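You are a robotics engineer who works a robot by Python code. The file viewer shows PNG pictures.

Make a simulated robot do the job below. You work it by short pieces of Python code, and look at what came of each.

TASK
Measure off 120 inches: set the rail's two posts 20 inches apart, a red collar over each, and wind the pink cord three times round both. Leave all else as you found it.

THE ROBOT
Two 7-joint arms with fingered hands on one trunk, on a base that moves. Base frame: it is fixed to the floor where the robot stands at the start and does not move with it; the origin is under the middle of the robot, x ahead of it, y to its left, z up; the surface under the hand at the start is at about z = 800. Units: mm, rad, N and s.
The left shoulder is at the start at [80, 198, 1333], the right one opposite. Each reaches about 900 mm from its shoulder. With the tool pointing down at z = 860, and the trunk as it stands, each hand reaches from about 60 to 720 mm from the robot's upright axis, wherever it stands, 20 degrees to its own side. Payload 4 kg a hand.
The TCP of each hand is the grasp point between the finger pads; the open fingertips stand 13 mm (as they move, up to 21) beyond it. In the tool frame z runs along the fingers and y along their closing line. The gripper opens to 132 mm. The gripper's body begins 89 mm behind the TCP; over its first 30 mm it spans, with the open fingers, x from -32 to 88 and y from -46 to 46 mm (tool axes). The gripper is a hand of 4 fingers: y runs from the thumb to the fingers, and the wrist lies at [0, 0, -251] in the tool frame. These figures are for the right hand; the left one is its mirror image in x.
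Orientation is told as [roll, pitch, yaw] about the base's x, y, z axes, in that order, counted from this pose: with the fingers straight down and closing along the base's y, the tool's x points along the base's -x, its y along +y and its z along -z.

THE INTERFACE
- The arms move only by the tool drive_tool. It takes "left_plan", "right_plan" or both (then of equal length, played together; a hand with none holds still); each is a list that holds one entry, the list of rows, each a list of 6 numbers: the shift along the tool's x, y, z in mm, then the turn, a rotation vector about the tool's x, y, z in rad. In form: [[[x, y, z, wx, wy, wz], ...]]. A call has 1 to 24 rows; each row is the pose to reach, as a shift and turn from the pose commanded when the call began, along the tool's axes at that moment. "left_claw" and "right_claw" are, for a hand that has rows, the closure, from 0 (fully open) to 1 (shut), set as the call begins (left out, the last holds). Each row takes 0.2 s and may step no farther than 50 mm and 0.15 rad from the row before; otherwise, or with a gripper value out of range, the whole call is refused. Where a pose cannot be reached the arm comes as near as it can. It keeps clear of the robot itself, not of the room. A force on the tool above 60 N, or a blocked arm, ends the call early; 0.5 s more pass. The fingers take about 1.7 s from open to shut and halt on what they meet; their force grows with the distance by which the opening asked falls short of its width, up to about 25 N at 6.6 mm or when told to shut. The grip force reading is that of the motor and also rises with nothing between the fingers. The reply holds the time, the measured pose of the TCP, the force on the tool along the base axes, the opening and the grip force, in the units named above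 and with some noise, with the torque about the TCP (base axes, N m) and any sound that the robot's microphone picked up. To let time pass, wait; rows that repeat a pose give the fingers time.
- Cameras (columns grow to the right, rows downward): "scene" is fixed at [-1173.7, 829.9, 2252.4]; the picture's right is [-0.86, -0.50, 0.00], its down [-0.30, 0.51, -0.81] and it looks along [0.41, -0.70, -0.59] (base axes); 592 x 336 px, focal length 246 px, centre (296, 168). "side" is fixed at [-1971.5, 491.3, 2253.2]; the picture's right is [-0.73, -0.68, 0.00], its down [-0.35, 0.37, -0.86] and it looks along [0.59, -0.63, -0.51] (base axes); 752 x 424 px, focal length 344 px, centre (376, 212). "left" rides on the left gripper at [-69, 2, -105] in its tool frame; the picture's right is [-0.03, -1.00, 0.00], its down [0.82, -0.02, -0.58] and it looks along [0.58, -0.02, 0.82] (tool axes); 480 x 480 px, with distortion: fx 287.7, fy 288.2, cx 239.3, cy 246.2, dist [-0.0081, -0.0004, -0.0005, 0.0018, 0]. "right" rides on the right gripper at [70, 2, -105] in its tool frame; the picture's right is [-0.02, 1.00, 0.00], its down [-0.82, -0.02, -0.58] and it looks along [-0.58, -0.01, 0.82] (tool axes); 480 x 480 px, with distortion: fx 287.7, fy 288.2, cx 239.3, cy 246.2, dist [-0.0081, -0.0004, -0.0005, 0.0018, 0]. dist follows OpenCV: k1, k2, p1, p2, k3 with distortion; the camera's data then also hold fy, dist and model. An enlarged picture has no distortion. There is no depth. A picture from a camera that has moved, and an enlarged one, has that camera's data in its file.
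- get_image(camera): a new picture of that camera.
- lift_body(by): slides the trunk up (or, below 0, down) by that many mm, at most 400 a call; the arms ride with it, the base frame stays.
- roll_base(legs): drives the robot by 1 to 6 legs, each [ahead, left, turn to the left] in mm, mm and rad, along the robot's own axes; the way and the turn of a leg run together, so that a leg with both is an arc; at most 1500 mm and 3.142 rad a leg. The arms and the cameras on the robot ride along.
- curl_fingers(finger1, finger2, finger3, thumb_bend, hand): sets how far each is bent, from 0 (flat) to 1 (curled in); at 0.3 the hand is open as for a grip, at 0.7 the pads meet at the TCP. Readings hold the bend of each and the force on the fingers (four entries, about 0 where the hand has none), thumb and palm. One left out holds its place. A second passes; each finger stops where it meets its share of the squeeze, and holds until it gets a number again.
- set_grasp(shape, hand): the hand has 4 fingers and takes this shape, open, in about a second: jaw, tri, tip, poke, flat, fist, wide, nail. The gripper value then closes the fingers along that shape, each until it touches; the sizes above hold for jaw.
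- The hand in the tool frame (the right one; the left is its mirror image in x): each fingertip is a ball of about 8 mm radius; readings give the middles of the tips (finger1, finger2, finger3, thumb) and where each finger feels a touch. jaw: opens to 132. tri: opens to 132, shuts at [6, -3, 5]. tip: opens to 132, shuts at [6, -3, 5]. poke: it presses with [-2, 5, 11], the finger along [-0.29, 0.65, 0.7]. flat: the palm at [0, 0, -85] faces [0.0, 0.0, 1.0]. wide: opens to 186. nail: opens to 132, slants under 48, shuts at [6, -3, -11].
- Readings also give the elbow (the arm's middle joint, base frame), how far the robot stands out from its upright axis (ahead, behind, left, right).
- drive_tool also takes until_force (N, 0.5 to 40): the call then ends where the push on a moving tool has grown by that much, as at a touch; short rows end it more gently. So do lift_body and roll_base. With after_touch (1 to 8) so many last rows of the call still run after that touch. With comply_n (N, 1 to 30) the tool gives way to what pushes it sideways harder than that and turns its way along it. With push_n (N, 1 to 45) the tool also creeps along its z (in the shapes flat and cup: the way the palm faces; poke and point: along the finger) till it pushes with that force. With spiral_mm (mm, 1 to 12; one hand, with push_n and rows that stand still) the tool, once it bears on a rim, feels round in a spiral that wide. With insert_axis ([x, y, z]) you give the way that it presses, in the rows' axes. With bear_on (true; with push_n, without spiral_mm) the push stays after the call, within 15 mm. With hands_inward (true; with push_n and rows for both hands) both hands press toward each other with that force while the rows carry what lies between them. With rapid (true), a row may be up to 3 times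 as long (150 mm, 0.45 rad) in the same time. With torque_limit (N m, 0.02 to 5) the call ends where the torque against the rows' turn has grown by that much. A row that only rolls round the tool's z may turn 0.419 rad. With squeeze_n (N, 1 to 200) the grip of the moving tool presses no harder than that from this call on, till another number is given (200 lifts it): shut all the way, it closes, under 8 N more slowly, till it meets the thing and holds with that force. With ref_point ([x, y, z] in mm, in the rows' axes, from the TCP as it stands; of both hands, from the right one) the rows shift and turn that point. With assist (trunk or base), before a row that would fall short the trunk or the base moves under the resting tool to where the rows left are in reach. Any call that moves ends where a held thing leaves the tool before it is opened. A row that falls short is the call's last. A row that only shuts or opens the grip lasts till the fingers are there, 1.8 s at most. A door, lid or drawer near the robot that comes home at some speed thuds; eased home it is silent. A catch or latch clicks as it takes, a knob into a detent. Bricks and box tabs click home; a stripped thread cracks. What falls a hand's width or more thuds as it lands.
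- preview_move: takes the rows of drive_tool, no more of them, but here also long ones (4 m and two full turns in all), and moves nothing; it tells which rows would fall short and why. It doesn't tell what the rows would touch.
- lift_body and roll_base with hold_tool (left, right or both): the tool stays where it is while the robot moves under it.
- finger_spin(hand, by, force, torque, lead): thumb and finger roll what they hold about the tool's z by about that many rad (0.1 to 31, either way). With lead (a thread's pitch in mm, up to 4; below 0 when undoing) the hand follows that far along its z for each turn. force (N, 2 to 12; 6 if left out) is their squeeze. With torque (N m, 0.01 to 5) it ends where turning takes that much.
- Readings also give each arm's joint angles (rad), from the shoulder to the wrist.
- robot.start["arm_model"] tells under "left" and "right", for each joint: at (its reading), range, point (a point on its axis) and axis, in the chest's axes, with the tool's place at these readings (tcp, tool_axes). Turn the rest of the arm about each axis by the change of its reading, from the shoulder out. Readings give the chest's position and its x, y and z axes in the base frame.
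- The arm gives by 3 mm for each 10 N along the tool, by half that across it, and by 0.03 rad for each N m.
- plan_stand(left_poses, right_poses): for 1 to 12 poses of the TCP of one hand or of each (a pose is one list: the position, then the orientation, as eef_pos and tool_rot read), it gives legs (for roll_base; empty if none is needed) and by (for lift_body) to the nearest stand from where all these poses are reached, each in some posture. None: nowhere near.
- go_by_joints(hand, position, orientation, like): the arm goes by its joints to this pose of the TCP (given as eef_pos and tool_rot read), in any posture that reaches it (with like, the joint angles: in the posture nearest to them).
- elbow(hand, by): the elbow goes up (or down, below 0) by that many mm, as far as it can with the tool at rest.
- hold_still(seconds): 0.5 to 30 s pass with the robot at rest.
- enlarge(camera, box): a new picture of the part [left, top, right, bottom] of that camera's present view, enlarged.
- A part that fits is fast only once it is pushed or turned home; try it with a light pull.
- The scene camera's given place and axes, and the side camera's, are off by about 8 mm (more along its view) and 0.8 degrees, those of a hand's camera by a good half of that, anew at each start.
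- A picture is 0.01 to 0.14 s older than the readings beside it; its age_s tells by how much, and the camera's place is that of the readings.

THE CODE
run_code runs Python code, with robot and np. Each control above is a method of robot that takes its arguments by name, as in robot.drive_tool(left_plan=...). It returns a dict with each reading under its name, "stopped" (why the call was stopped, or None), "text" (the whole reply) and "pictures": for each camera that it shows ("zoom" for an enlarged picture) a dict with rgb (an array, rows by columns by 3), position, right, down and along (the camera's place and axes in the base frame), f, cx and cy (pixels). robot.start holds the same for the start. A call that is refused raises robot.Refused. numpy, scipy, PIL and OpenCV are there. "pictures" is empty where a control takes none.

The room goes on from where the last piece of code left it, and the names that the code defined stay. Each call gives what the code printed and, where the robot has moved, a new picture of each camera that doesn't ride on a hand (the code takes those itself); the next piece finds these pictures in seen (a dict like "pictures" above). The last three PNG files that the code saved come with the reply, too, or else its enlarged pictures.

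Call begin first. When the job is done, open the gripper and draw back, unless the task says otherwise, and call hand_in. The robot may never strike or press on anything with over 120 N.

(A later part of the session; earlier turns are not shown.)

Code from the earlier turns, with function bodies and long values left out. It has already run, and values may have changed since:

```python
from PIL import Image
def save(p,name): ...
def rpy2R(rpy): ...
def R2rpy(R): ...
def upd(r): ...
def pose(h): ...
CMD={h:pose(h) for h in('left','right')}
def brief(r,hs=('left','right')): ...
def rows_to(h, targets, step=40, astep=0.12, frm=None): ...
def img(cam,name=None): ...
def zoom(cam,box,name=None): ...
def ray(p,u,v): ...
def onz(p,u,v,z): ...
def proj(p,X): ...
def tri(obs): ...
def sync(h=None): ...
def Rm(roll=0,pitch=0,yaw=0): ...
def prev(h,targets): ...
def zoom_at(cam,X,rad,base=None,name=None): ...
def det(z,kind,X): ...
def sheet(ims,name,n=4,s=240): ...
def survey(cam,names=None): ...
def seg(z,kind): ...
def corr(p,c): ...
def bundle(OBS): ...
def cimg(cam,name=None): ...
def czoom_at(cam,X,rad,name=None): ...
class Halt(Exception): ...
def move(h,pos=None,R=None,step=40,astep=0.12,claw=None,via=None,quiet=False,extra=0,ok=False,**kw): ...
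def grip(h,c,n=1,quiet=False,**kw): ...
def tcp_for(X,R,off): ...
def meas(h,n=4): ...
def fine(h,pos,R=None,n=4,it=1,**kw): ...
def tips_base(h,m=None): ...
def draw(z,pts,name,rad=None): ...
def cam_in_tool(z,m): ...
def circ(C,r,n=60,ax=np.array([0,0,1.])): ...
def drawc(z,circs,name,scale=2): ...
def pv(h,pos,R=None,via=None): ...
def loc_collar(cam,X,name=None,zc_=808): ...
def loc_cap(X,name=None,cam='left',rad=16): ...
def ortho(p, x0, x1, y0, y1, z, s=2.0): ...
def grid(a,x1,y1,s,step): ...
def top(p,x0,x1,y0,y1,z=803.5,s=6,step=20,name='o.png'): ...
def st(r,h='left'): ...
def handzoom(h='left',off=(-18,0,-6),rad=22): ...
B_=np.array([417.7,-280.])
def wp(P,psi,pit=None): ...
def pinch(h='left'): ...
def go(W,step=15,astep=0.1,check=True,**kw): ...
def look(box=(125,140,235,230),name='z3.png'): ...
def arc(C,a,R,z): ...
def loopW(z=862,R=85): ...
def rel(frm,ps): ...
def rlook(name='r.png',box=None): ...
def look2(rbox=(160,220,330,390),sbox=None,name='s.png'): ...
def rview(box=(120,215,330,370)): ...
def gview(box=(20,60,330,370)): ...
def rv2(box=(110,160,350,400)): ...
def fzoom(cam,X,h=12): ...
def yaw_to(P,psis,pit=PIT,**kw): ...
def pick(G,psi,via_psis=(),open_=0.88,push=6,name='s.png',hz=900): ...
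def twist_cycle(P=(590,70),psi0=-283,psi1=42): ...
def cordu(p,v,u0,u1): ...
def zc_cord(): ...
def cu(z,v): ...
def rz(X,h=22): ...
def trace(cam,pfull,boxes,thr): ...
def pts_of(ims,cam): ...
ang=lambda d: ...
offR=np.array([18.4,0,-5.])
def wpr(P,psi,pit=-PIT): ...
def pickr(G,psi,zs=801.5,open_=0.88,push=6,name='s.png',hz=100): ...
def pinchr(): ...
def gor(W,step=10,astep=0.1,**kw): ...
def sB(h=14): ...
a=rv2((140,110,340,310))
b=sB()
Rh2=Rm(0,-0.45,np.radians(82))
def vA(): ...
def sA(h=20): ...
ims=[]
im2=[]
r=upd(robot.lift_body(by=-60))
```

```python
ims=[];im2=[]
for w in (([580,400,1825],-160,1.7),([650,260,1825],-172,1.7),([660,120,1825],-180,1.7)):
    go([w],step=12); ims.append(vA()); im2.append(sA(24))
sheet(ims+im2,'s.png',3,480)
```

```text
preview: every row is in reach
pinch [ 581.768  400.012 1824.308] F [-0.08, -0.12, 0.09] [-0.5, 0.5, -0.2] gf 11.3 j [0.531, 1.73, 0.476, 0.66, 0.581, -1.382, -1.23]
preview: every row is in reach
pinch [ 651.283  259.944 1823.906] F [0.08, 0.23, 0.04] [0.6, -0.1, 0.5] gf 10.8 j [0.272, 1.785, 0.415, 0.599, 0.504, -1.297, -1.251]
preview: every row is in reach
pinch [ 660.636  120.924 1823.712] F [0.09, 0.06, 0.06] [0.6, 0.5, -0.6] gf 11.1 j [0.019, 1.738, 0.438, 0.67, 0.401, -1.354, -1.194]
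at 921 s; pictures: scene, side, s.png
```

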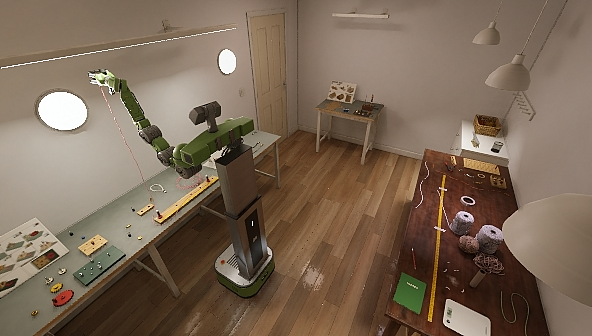

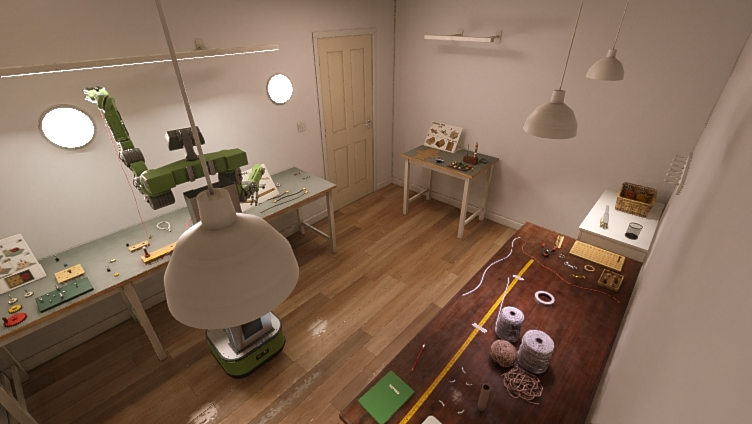

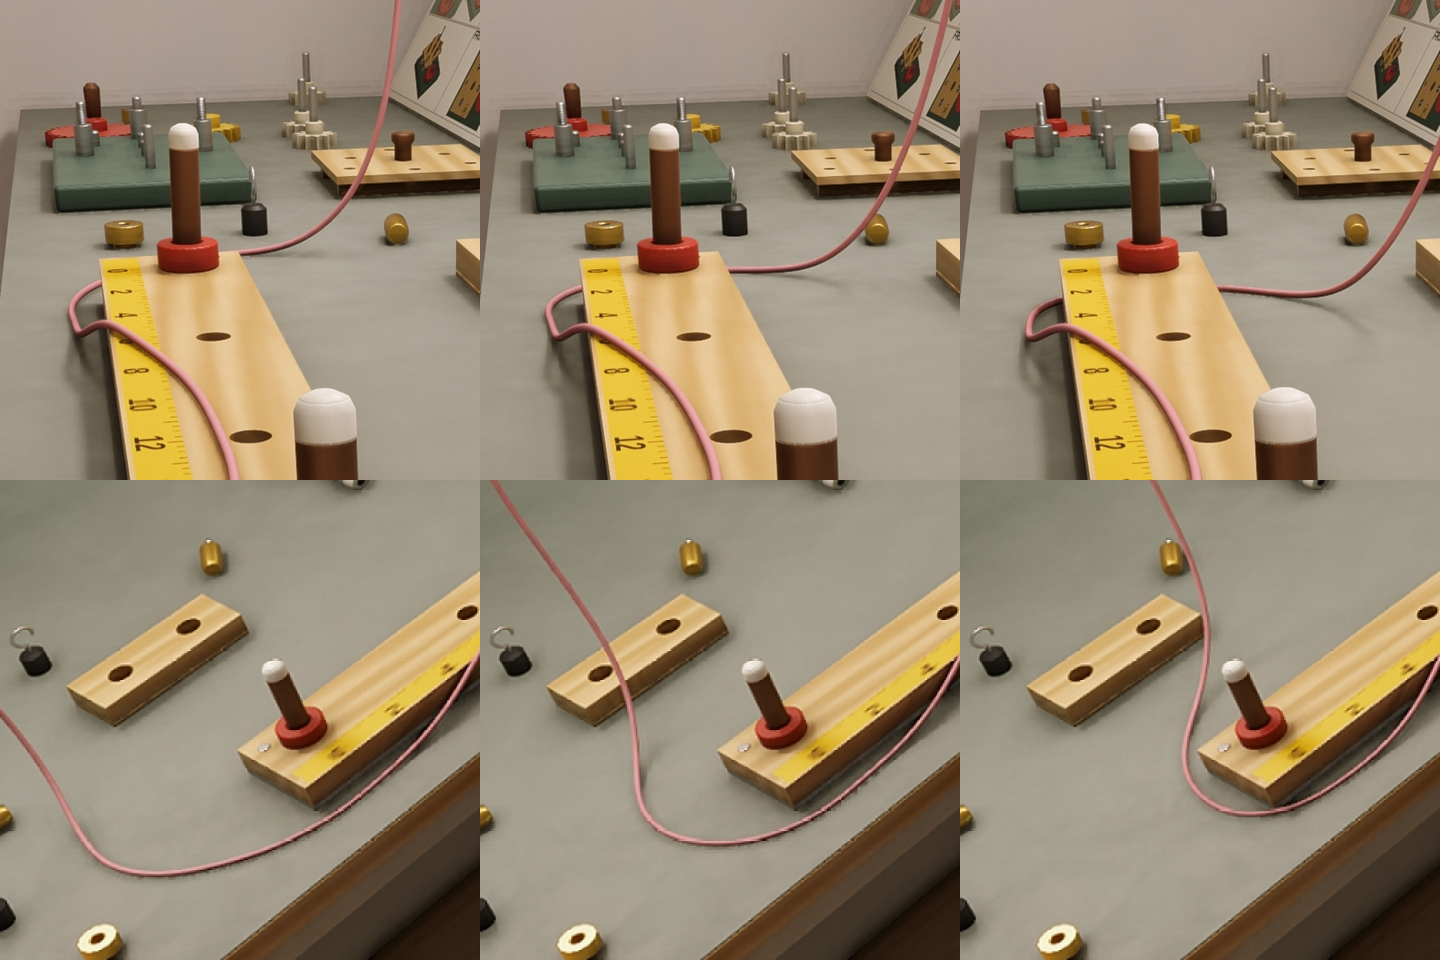

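```python
ims=[];im2=[]
for w in (([660,50,1835],-184,1.7),([650,-10,1840],-188,1.7),([640,-60,1840],-190,1.7)):
    go([w],step=8); ims.append(vA()); im2.append(sA(16))
sheet(ims+im2,'s.png',3,480)
```

```text
preview: every row is in reach
pinch [ 661.537   50.076 1834.612] F [0.05, -0.46, 0.08] [-0.1, -0.8, -0.6] gf 11.1 j [-0.108, 1.808, 0.393, 0.614, 0.321, -1.311, -1.194]
preview: every row is in reach
pinch [ 651.625  -10.277 1839.418] F [-0.22, -0.38, 0.04] [-0.4, 0.6, 1.2] gf 11.1 j [-0.213, 1.84, 0.379, 0.586, 0.281, -1.302, -1.182]
preview: every row is in reach
pinch [ 640.278  -59.715 1839.919] F [-0.17, 0.14, 0.26] [-0.3, -0.2, 0.8] gf 11.9 j [-0.318, 1.847, 0.372, 0.578, 0.199, -1.295, -1.154]
at 928 s; pictures: scene, side, s.png
```

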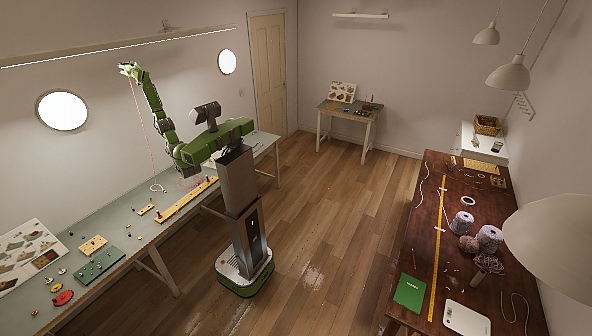

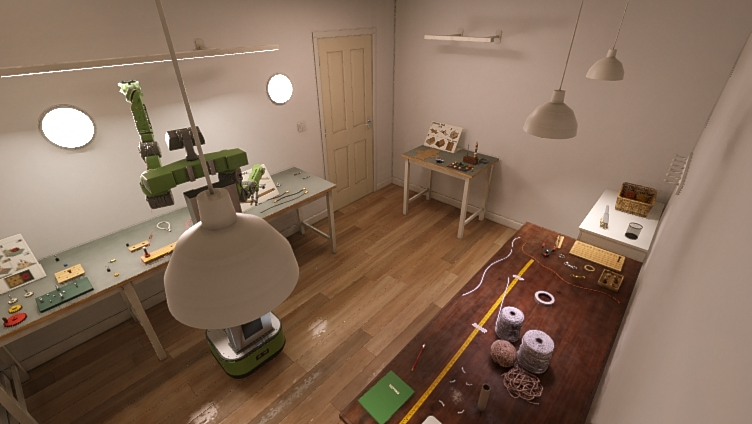

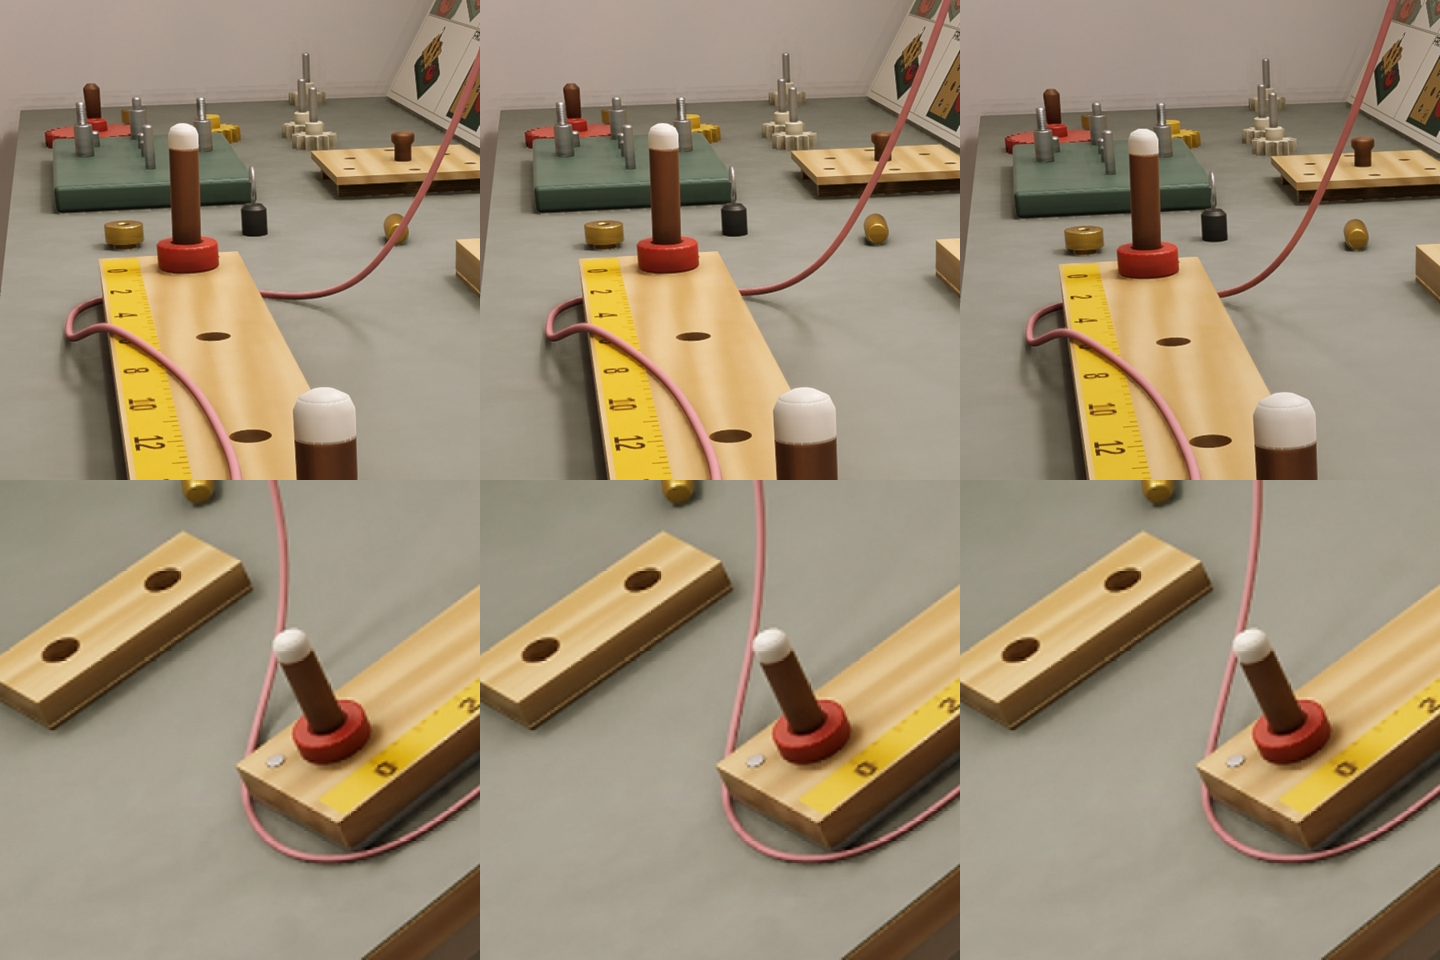

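```python
ims=[];im2=[]
for w in (([670,-60,1848],-190,1.75),([690,-75,1855],-190,1.78),([700,-100,1858],-192,1.8)):
    go([w],step=6); ims.append(vA()); im2.append(sA(12))
sheet(ims+im2,'s.png',3,480)
```

```text
preview: every row is in reach
pinch [ 671.915  -59.334 1847.399] F [0.12, -0.24, -0.22] [0.5, 1.1, 0.0] gf 11.3 j [-0.297, 1.955, 0.229, 0.496, 0.141, -1.089, -1.206]
preview: every row is in reach
pinch [ 691.645  -74.439 1853.755] F [0.29, -0.01, 0.39] [1.0, 0.0, 0.0] gf 11.6 j [-0.316, 2.164, 0.0, 0.36, 0.017, -0.873, -1.215]
preview: left hand would fall short: row 1 (row 1: joint 2 at its end (1 is at the shoulder); short by 28.0 mm and 0.035 rad; the last pose is in reach with the trunk moved by 50.0 mm; with assist the robot looks for a place from which the rows are in reach)
Traceback (most recent call last):
  File "code132", line 3, in <module>
    go([w],step=6); ims.append(vA()); im2.append(sA(12))
    ~~^^^^^^^^^^^^
  File "code64", line 13, in go
    assert pv('left',T[-1][0],T[-1][1],via=T[:-1])
           ~~^^^^^^^^^^^^^^^^^^^^^^^^^^^^^^^^^^^^^
AssertionError
at 934 s; pictures: scene, side, 1363_zoom.png, 1367_zoom.png, 1369_zoom.png
```

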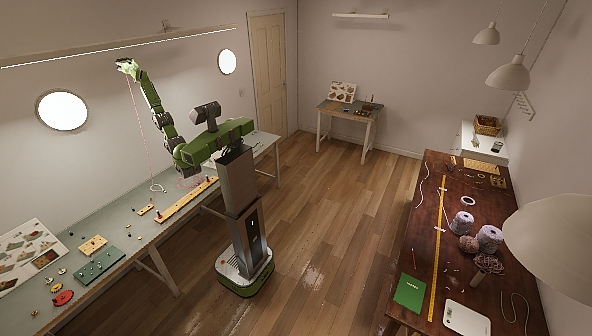

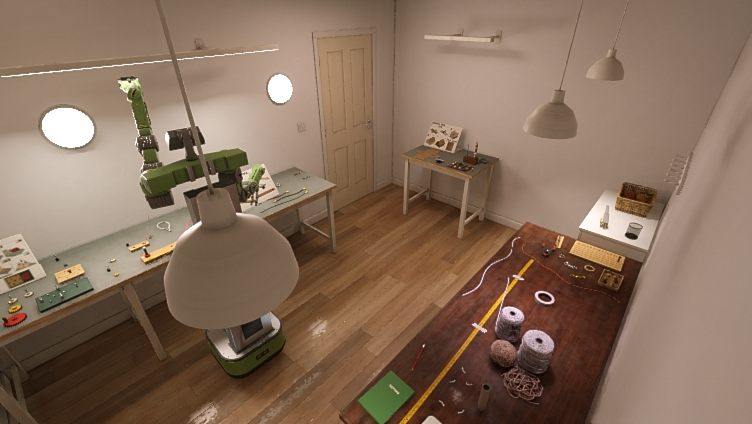

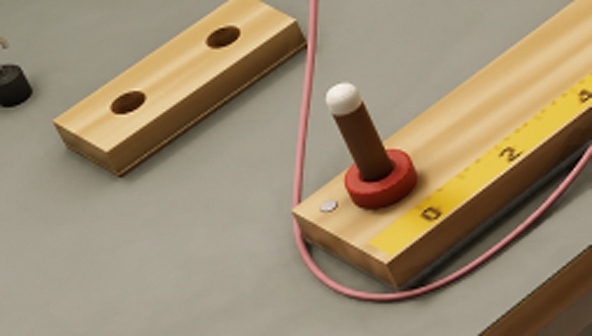

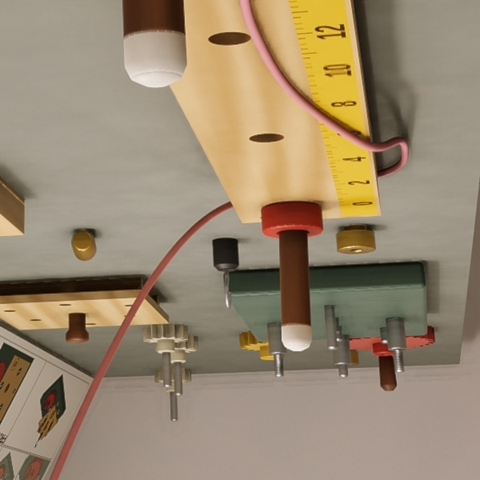

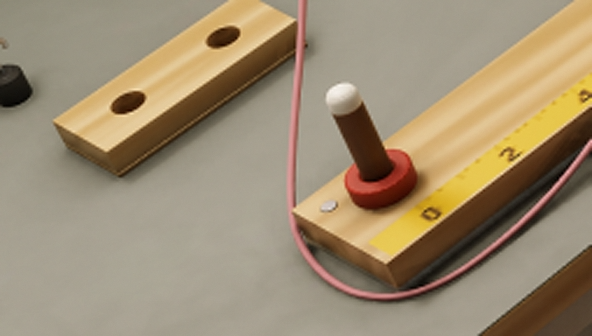

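```python
ims=[];im2=[]
for w in (([670,-110,1855],-194,1.78),([655,-140,1855],-196,1.78),([640,-170,1855],-198,1.78)):
    T=wp(*w)
    if not pv('left',*T): break
    go([w],step=6,check=False); ims.append(vA()); im2.append(sA(12))
sheet(ims+im2,'s.png',3,480)
```

```text
preview: every row is in reach
pinch [ 670.576 -109.079 1854.356] F [-0.12, -0.17, 0.28] [0.0, -0.1, 0.2] gf 11.3 j [-0.361, 2.072, 0.08, 0.449, 0.094, -0.965, -1.227]
preview: every row is in reach
pinch [ 655.287 -139.047 1853.956] F [0.22, 0.39, -0.02] [0.0, -0.3, 0.6] gf 11.2 j [-0.417, 2.03, 0.124, 0.48, 0.086, -1.0, -1.213]
preview: every row is in reach
pinch [ 640.633 -170.322 1854.057] F [-0.29, 0.05, 0.25] [0.2, -0.5, -0.5] gf 11.6 j [-0.471, 2.014, 0.141, 0.489, 0.066, -1.016, -1.197]
at 941 s; pictures: scene, side, s.png
```

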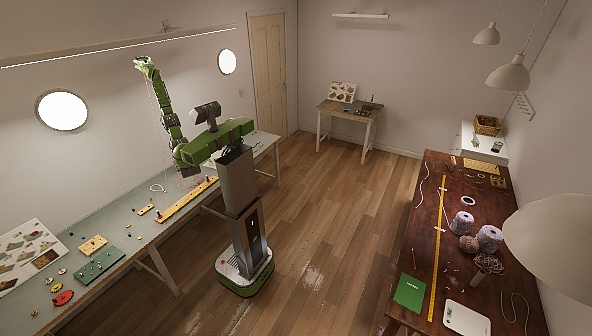

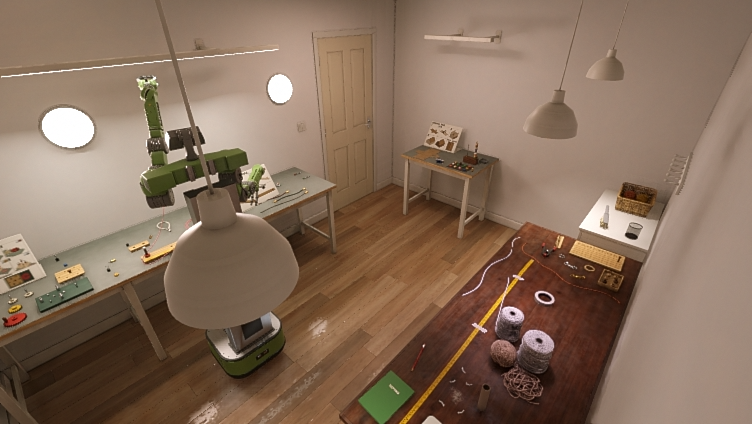

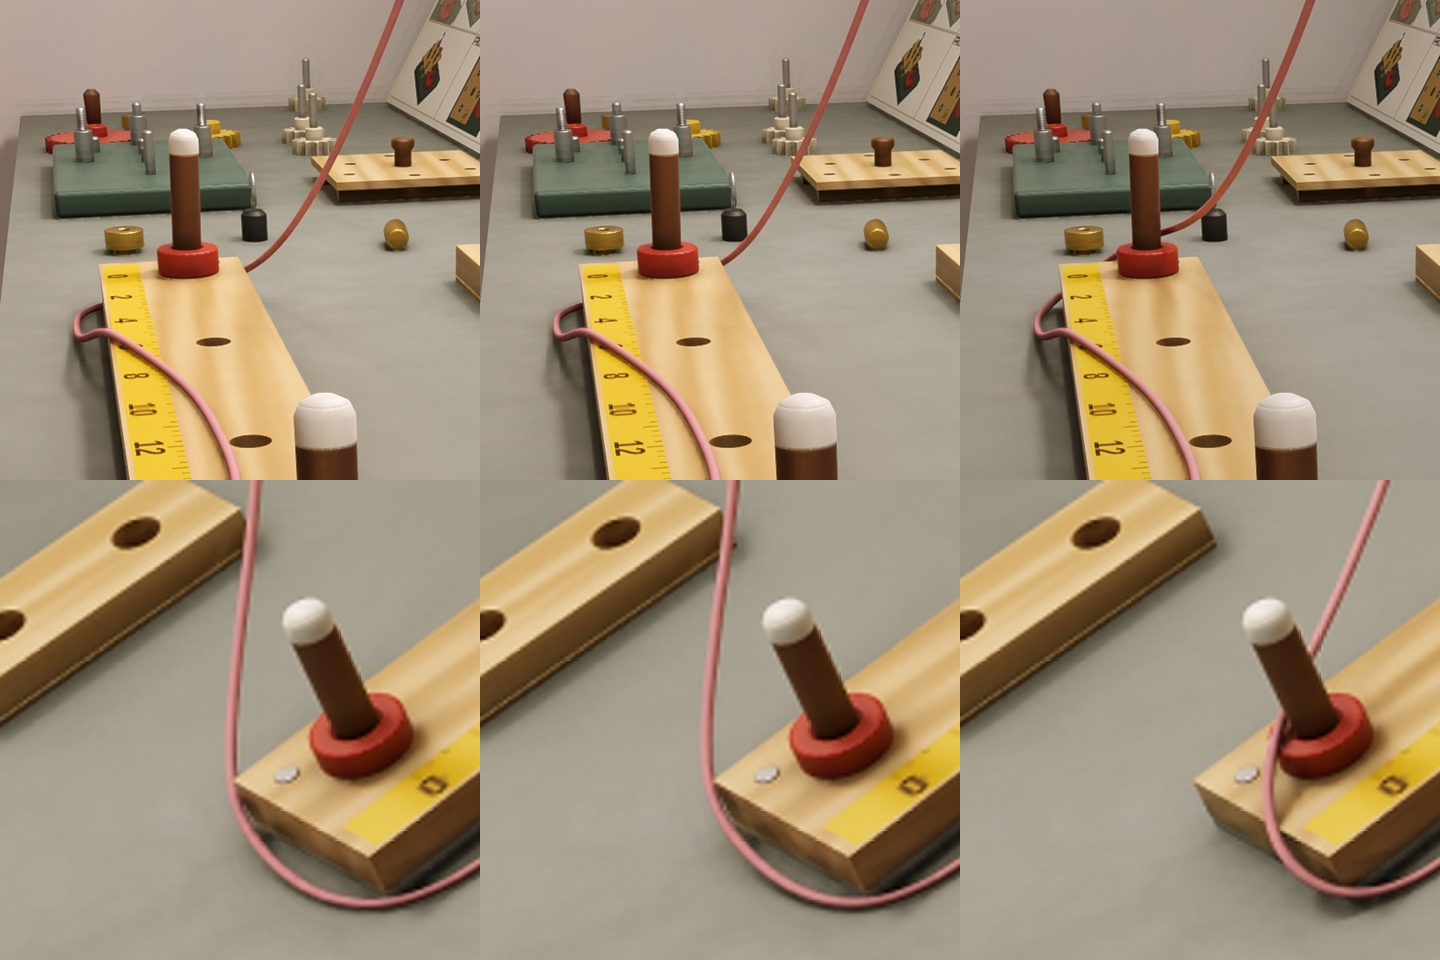

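```python
ims=[];im2=[]
for w in (([630,-220,1842],-200,1.75),([615,-270,1828],-202,1.72),([595,-320,1808],-205,1.7)):
    T=wp(*w)
    if not pv('left',*T): break
    go([w],step=6,check=False); ims.append(vA()); im2.append(sA(12))
sheet(ims+im2,'s.png',3,480)
Image.fromarray(rv2((110,150,350,390))).resize((700,700)).save('t.png')
```

```text
preview: every row is in reach
pinch [ 631.326 -220.791 1842.303] F [-0.34, 0.24, 0.01] [-1.0, 0.2, -0.4] gf 10.6 j [-0.559, 2.084, 0.063, 0.419, -0.028, -0.969, -1.157]
preview: left hand would fall short: row 1 (row 1: the arm would meet the robot's body; short by 14.0 mm and 0.017 rad; the last pose is in reach with the trunk moved by 50.0 mm; with assist the robot looks for a place from which the rows are in reach)
at 948 s; pictures: scene, side, s.png, t.png
```

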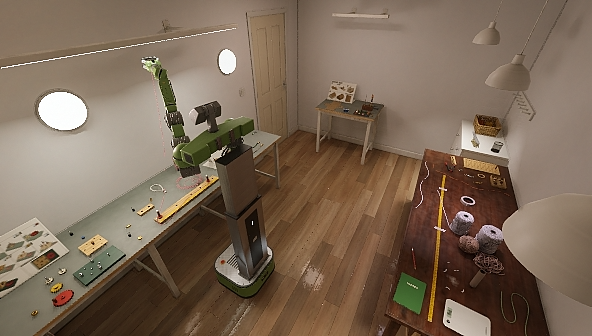

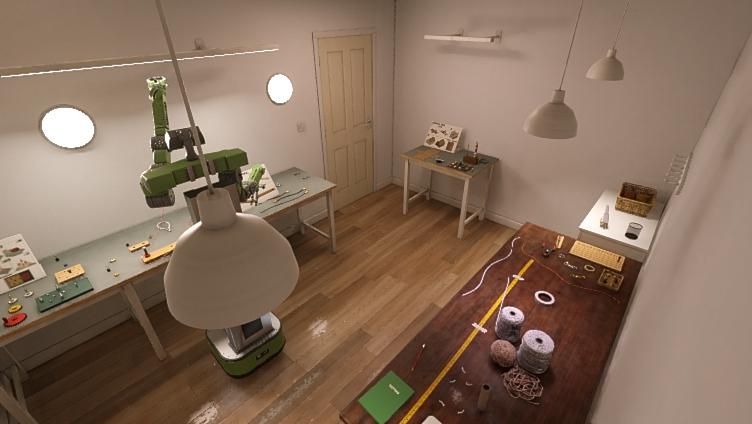

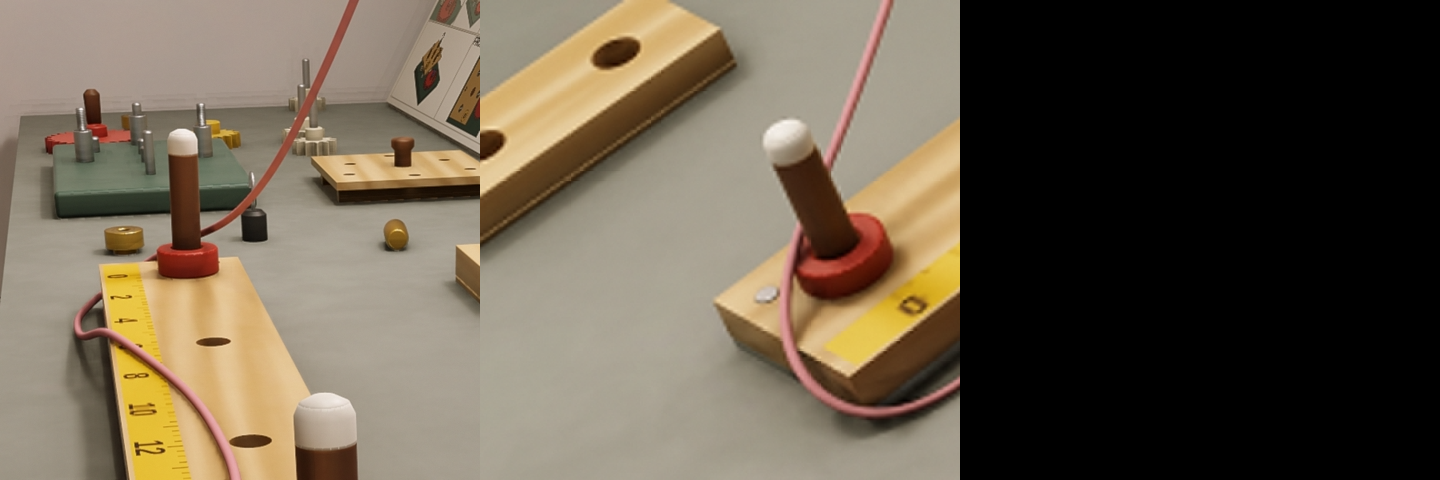

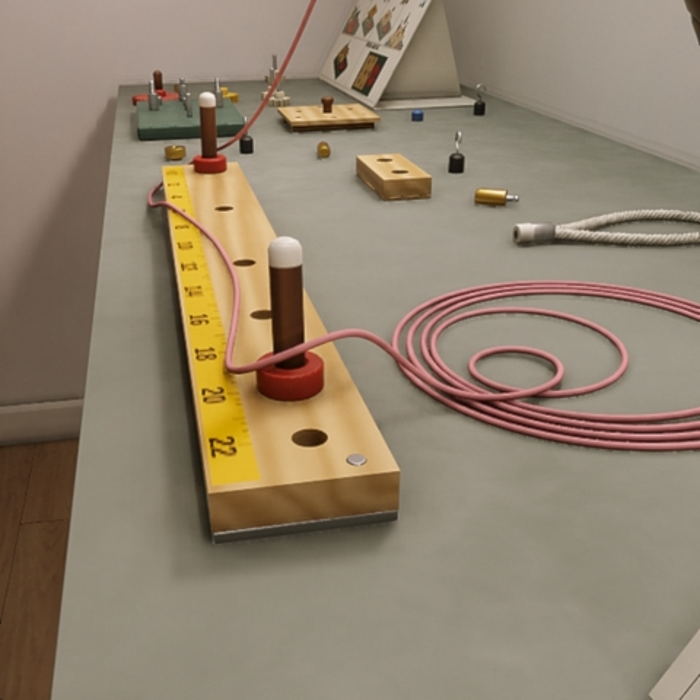

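```python
r=upd(robot.roll_base(legs=[[0,-150,0]],hold_tool='both')); sync(); print(r['stopped'],r['robot x, y, heading'],pinch(),pose('right')[0])
ims=[]
for w in (([560,-265,1795],-200,1.62),([480,-300,1735],-198,1.5),([455,-365,1645],-195,1.35)):
    go([w],step=12); ims.append(rv2((110,150,350,390)))
sheet(ims,'s.png',3,520)
zoom('scene',(130,150,230,230),'c.png')
```

```text
None [-77.7, -235.4, -0.005] [ 631.026 -220.891 1841.803] [ 390.5 -543.8  948.2]
preview: every row is in reach
pinch [ 561.279 -264.761 1795.951] F [-0.19, -0.13, -0.24] [-0.7, 0.5, -0.2] gf 10.7 j [-0.415, 1.534, 0.698, 0.785, 0.431, -1.665, -1.058]
preview: every row is in reach
pinch [ 479.307 -300.494 1735.869] F [0.07, 0.24, 0.08] [0.6, 0.4, 0.2] gf 11.4 j [-0.654, 1.302, 0.932, 0.922, 0.328, -2.021, -0.901]
preview: every row is in reach
pinch [ 455.892 -365.763 1645.227] F [-0.39, -0.03, -0.43] [0.1, -0.4, 0.1] gf 11.0 j [-0.873, 1.119, 0.951, 0.977, 0.119, -2.117, -0.791]
at 961 s; pictures: scene, side, s.png, c.png
```

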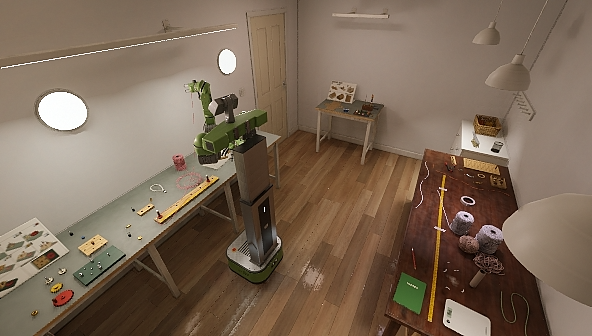

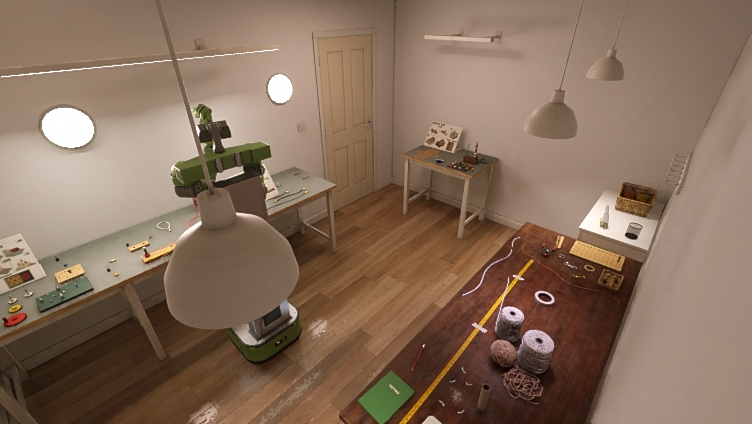

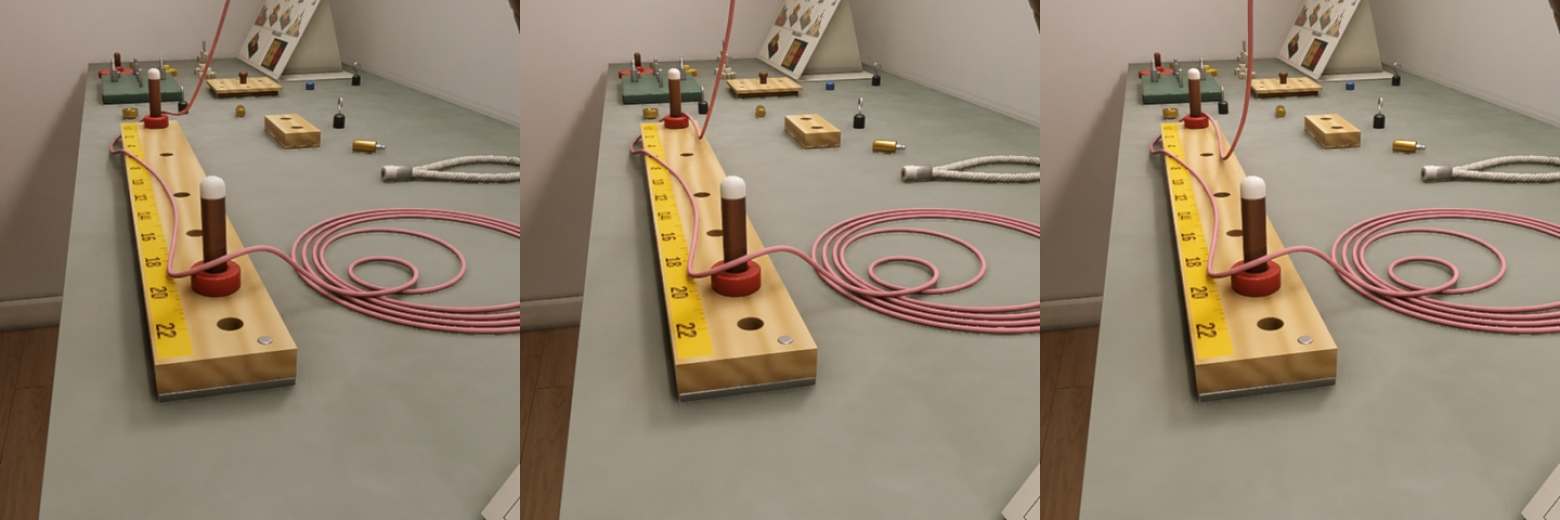

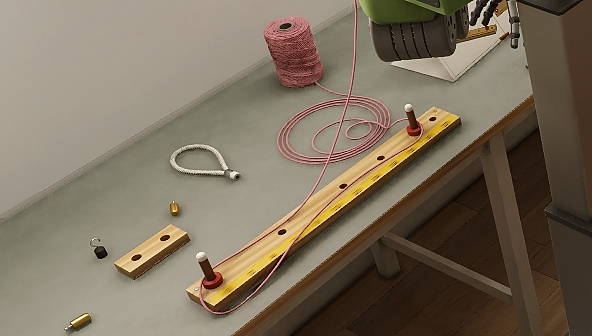

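```python
Rh3=Rm(0,-0.45,np.radians(72))
assert pv('right',[330,-620,990],Rh3)
move('right',[330,-620,990],Rh3,quiet=True)
r=upd(robot.roll_base(legs=[[-110,-190,0]],hold_tool='both')); sync(); print(r['stopped'],r['robot x, y, heading'],pinch(),pose('right')[0],r['left_joint angles'],r['right_joint angles'],r['chest position'])
ims=[]
for w in (([450,-434,1555],-190,1.15),([450,-503,1465],-185,0.95)):
    go([w],step=12); ims.append(rv2((110,150,350,390)))
sheet(ims,'s.png',2,640)
zoom('scene',(130,150,230,230),'c.png')
```

```text
preview: every row is in reach
None [-193.8, -422.2, -0.01] [ 456.277 -360.501 1643.824] [ 330.5 -614.   992.3] [-0.223, 1.089, 1.018, 0.937, 0.74, -2.086, -0.866] [0.237, -0.3, 1.351, 0.819, 1.285, -2.272, -2.126] [-185.3, -421.7, 1377.2]
preview: every row is in reach
pinch [ 449.601 -434.966 1554.005] F [-0.36, 0.5, 0.25] [0.2, -0.6, -0.3] gf 12.1 j [-0.469, 0.972, 1.023, 0.918, 0.501, -2.21, -0.721]
preview: every row is in reach
pinch [ 450.368 -503.552 1465.061] F [-0.22, -0.37, 0.19] [1.0, -0.6, -0.1] gf 11.3 j [-0.62, 0.941, 0.944, 0.808, 0.358, -2.236, -0.541]
at 973 s; pictures: scene, side, s.png, c.png
```

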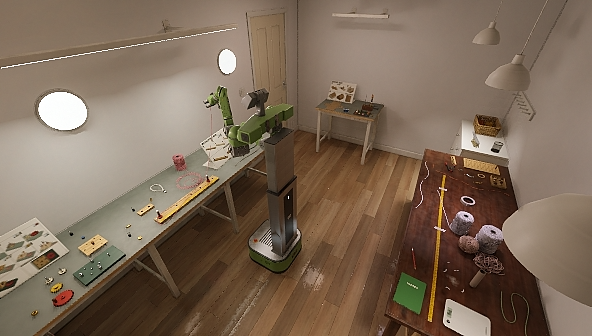

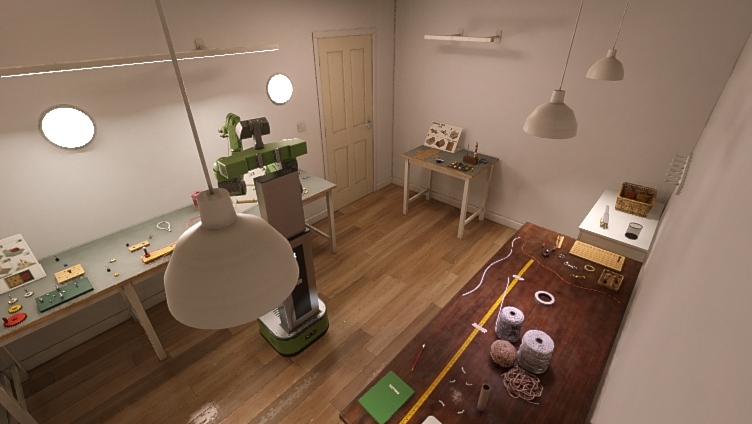

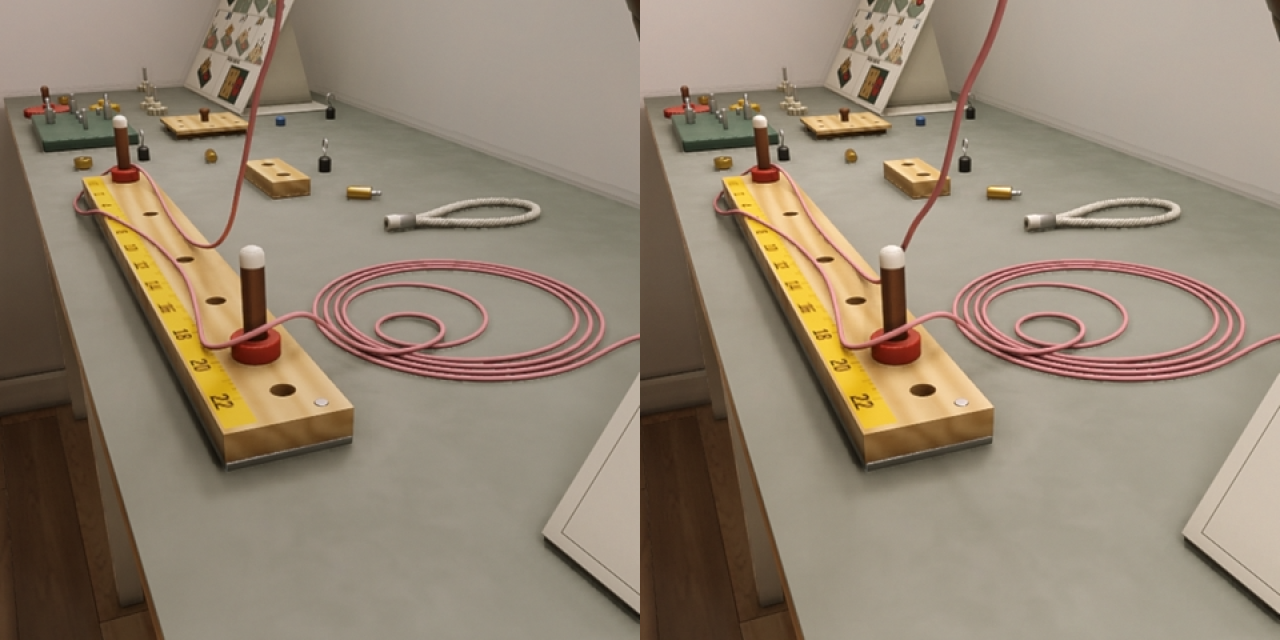

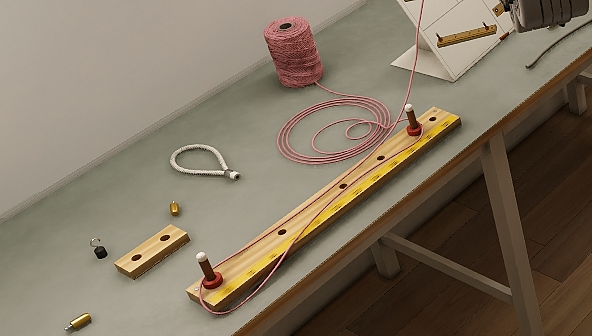

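```python
def vB(h=50):
    p=cimg('right'); u,v=proj(p,[430,-280,860])
    return zoom('right',[u-h,v-h,u+h,v+h])['rgb'][::-1,::-1].copy()
def sB(h=12):
    seen['scene']=robot.get_image(camera='scene')['pictures']['scene']; return fzoom('scene',[425,-280,850],h)
ims=[];im2=[]
for w in (([462,-535,1410],-182,0.85),([455,-555,1365],-180,0.8)):
    go([w],step=10); ims.append(vB()); im2.append(sB())
sheet(ims+im2,'s.png',2,520)
```

```text
preview: every row is in reach
pinch [ 462.261 -536.307 1410.956] F [0.16, -0.22, 0.29] [0.1, -0.5, -0.2] gf 11.4 j [-0.658, 0.972, 0.846, 0.709, 0.304, -2.192, -0.452]
preview: every row is in reach
pinch [ 455.52  -555.884 1364.993] F [-0.46, -0.27, 0.01] [0.5, 0.5, -0.4] gf 12.0 j [-0.695, 0.935, 0.801, 0.719, 0.281, -2.192, -0.372]
at 977 s; pictures: scene, side, s.png
```

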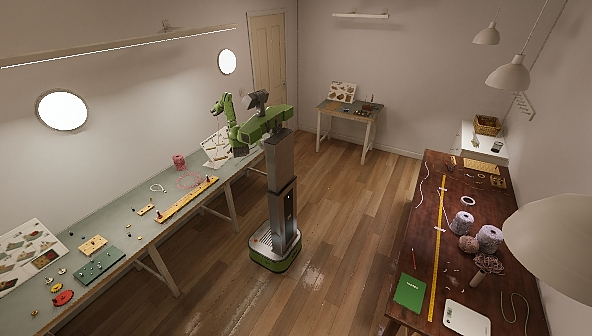

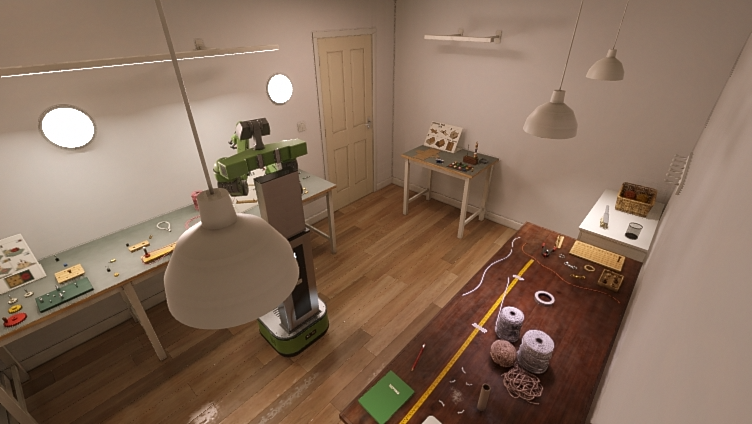

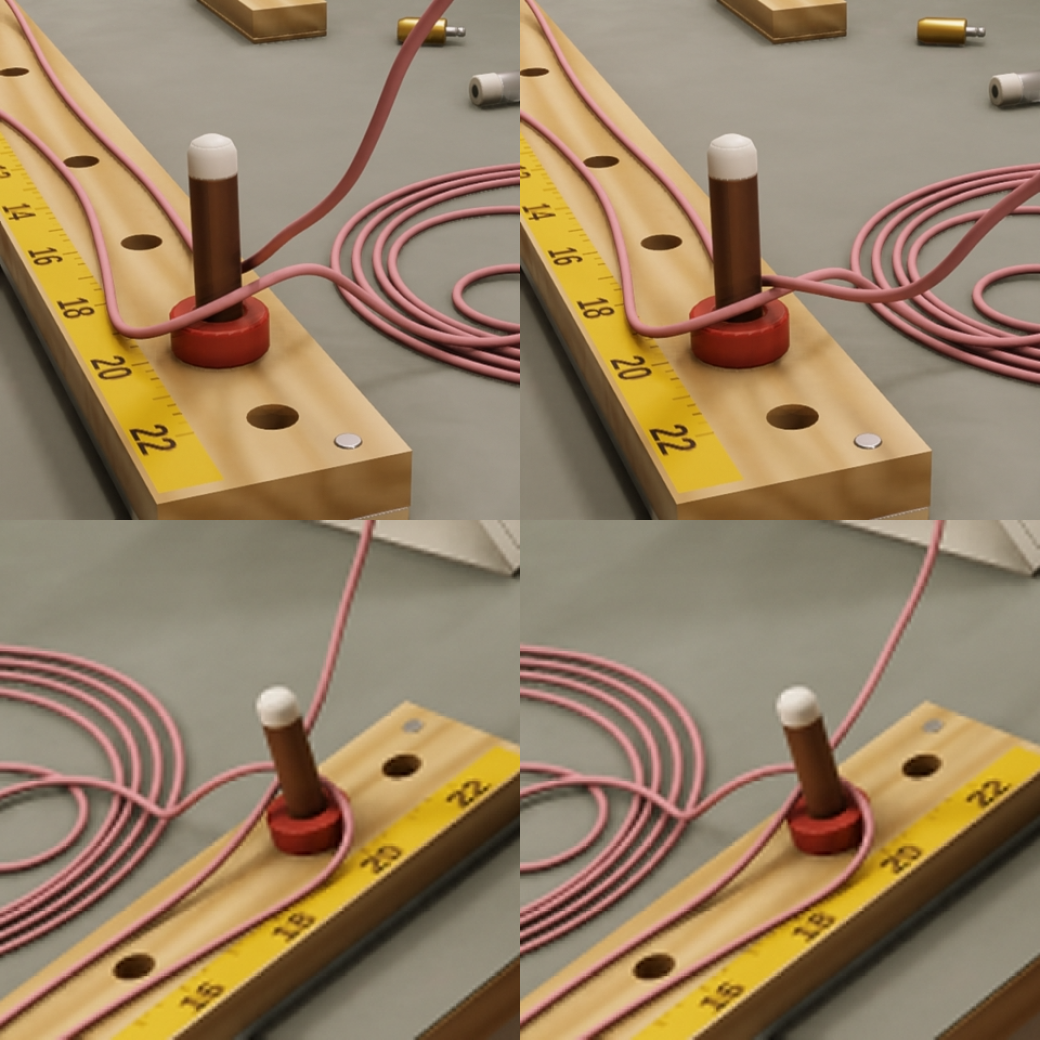

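```python
W=[(arc(B_,-100,275,1365),-175,0.7),(arc(B_,-125,260,1370),-160,0.55),(arc(B_,-150,240,1375),-145,0.4),(arc(B_,-180,220,1378),-130,0.3),(arc(B_,-210,230,1370),-115,0.3),(arc(B_,-240,260,1350),-100,0.3)]
for k in range(1,len(W)+1):
    T=[wp(*w) for w in W[:k]]
    print(k,np.round(W[k-1][0]),pv('left',*T[-1],via=T[:-1]))
```

```text
preview: every row is in reach
1 [ 370. -551. 1365.] True
preview: left hand would fall short: row 2 (row 2: joint 3, 6 at its end (1 is at the shoulder); short by 31.0 mm and 0.07 rad; no clear posture reaches the last pose from here; it does with the base -71.0 mm ahead and 71.0 to the left; it does with the tool turned by [0.087, -0.244, 0.0] rad about the base axes; with assist the robot looks for a place from which the rows are in reach)
2 [ 269. -493. 1370.] False
preview: left hand would fall short: row 2, 3 (row 2: joint 3, 6 at its end (1 is at the shoulder); short by 31.0 mm and 0.07 rad; no clear posture reaches the last pose from here; it does with the base -200.0 mm ahead and 0.0 to the left; with assist the robot looks for a place from which the rows are in reach)
3 [ 210. -400. 1375.] False
preview: left hand would fall short: row 2, 3, 4 (row 2: joint 3, 6 at its end (1 is at the shoulder); short by 31.0 mm and 0.07 rad; no clear posture reaches the last pose from here; with assist the robot looks for a place from which the rows are in reach)
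4 [ 198. -280. 1378.] False
preview: left hand would fall short: row 2, 3, 4, 5 (row 2: joint 3, 6 at its end (1 is at the shoulder); short by 31.0 mm and 0.07 rad; no clear posture reaches the last pose from here; it does with the base 0.0 mm ahead and -450.0 to the left; with assist the robot looks for a place from which the rows are in reach)
5 [ 219. -165. 1370.] False
preview: left hand would fall short: row 2, 3, 4, 5, 6 (row 2: joint 3, 6 at its end (1 is at the shoulder); short by 31.0 mm and 0.07 rad; no clear posture reaches the last pose from here; it does with the base 0.0 mm ahead and -200.0 to the left; with assist the robot looks for a place from which the rows are in reach)
6 [ 288.  -55. 1350.] False
at 977 s; pictures: scene, side
```

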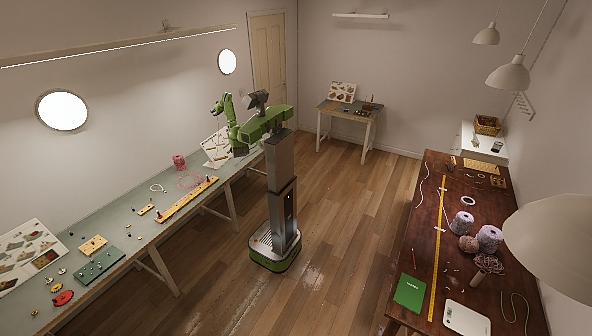

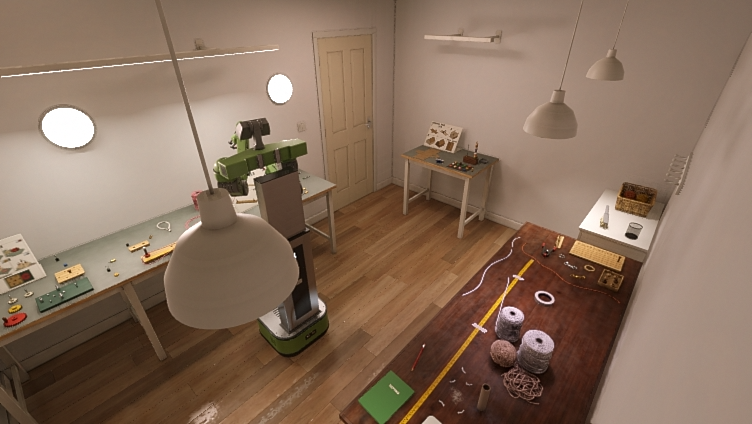

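```python
r=upd(robot.roll_base(legs=[[-85,5,0]])); sync(); print(r['stopped'],r['robot x, y, heading'],pinch())
ims=[vB()]; im2=[sB()]
r=upd(robot.roll_base(legs=[[-100,55,0]])); sync(); print(r['stopped'],r['robot x, y, heading'],pinch(),pose('right')[0])
Rh4=Rm(0,-0.5,np.radians(55))
assert pv('right',[190,-570,990],Rh4)
move('right',[190,-570,990],Rh4,quiet=True,extra=2)
ims.append(vB()); im2.append(sB())
sheet(ims+im2,'s.png',2,520)
W=[(arc(B_,-150,250,1368),-165,0.7),(arc(B_,-180,235,1370),-150,0.6),(arc(B_,-210,240,1365),-135,0.5),(arc(B_,-240,260,1350),-120,0.4)]
for k in range(1,len(W)+1):
    T=[wp(*w) for w in W[:k]]
    print(k,np.round(W[k-1][0]),pv('left',*T[-1],via=T[:-1]))
```

```text
None [-275.0, -415.3, -0.008] [ 361.746 -550.242 1368.458]
None [-379.1, -356.9, 0.001] [ 264.538 -490.327 1367.555] [ 142.2 -550.2  993.1]
preview: every row is in reach
preview: every row is in reach
1 [ 201. -405. 1368.] True
preview: every row is in reach
2 [ 183. -280. 1370.] True
preview: every row is in reach
3 [ 210. -160. 1365.] True
preview: every row is in reach
4 [ 288.  -55. 1350.] True
at 983 s; pictures: scene, side, s.png
```

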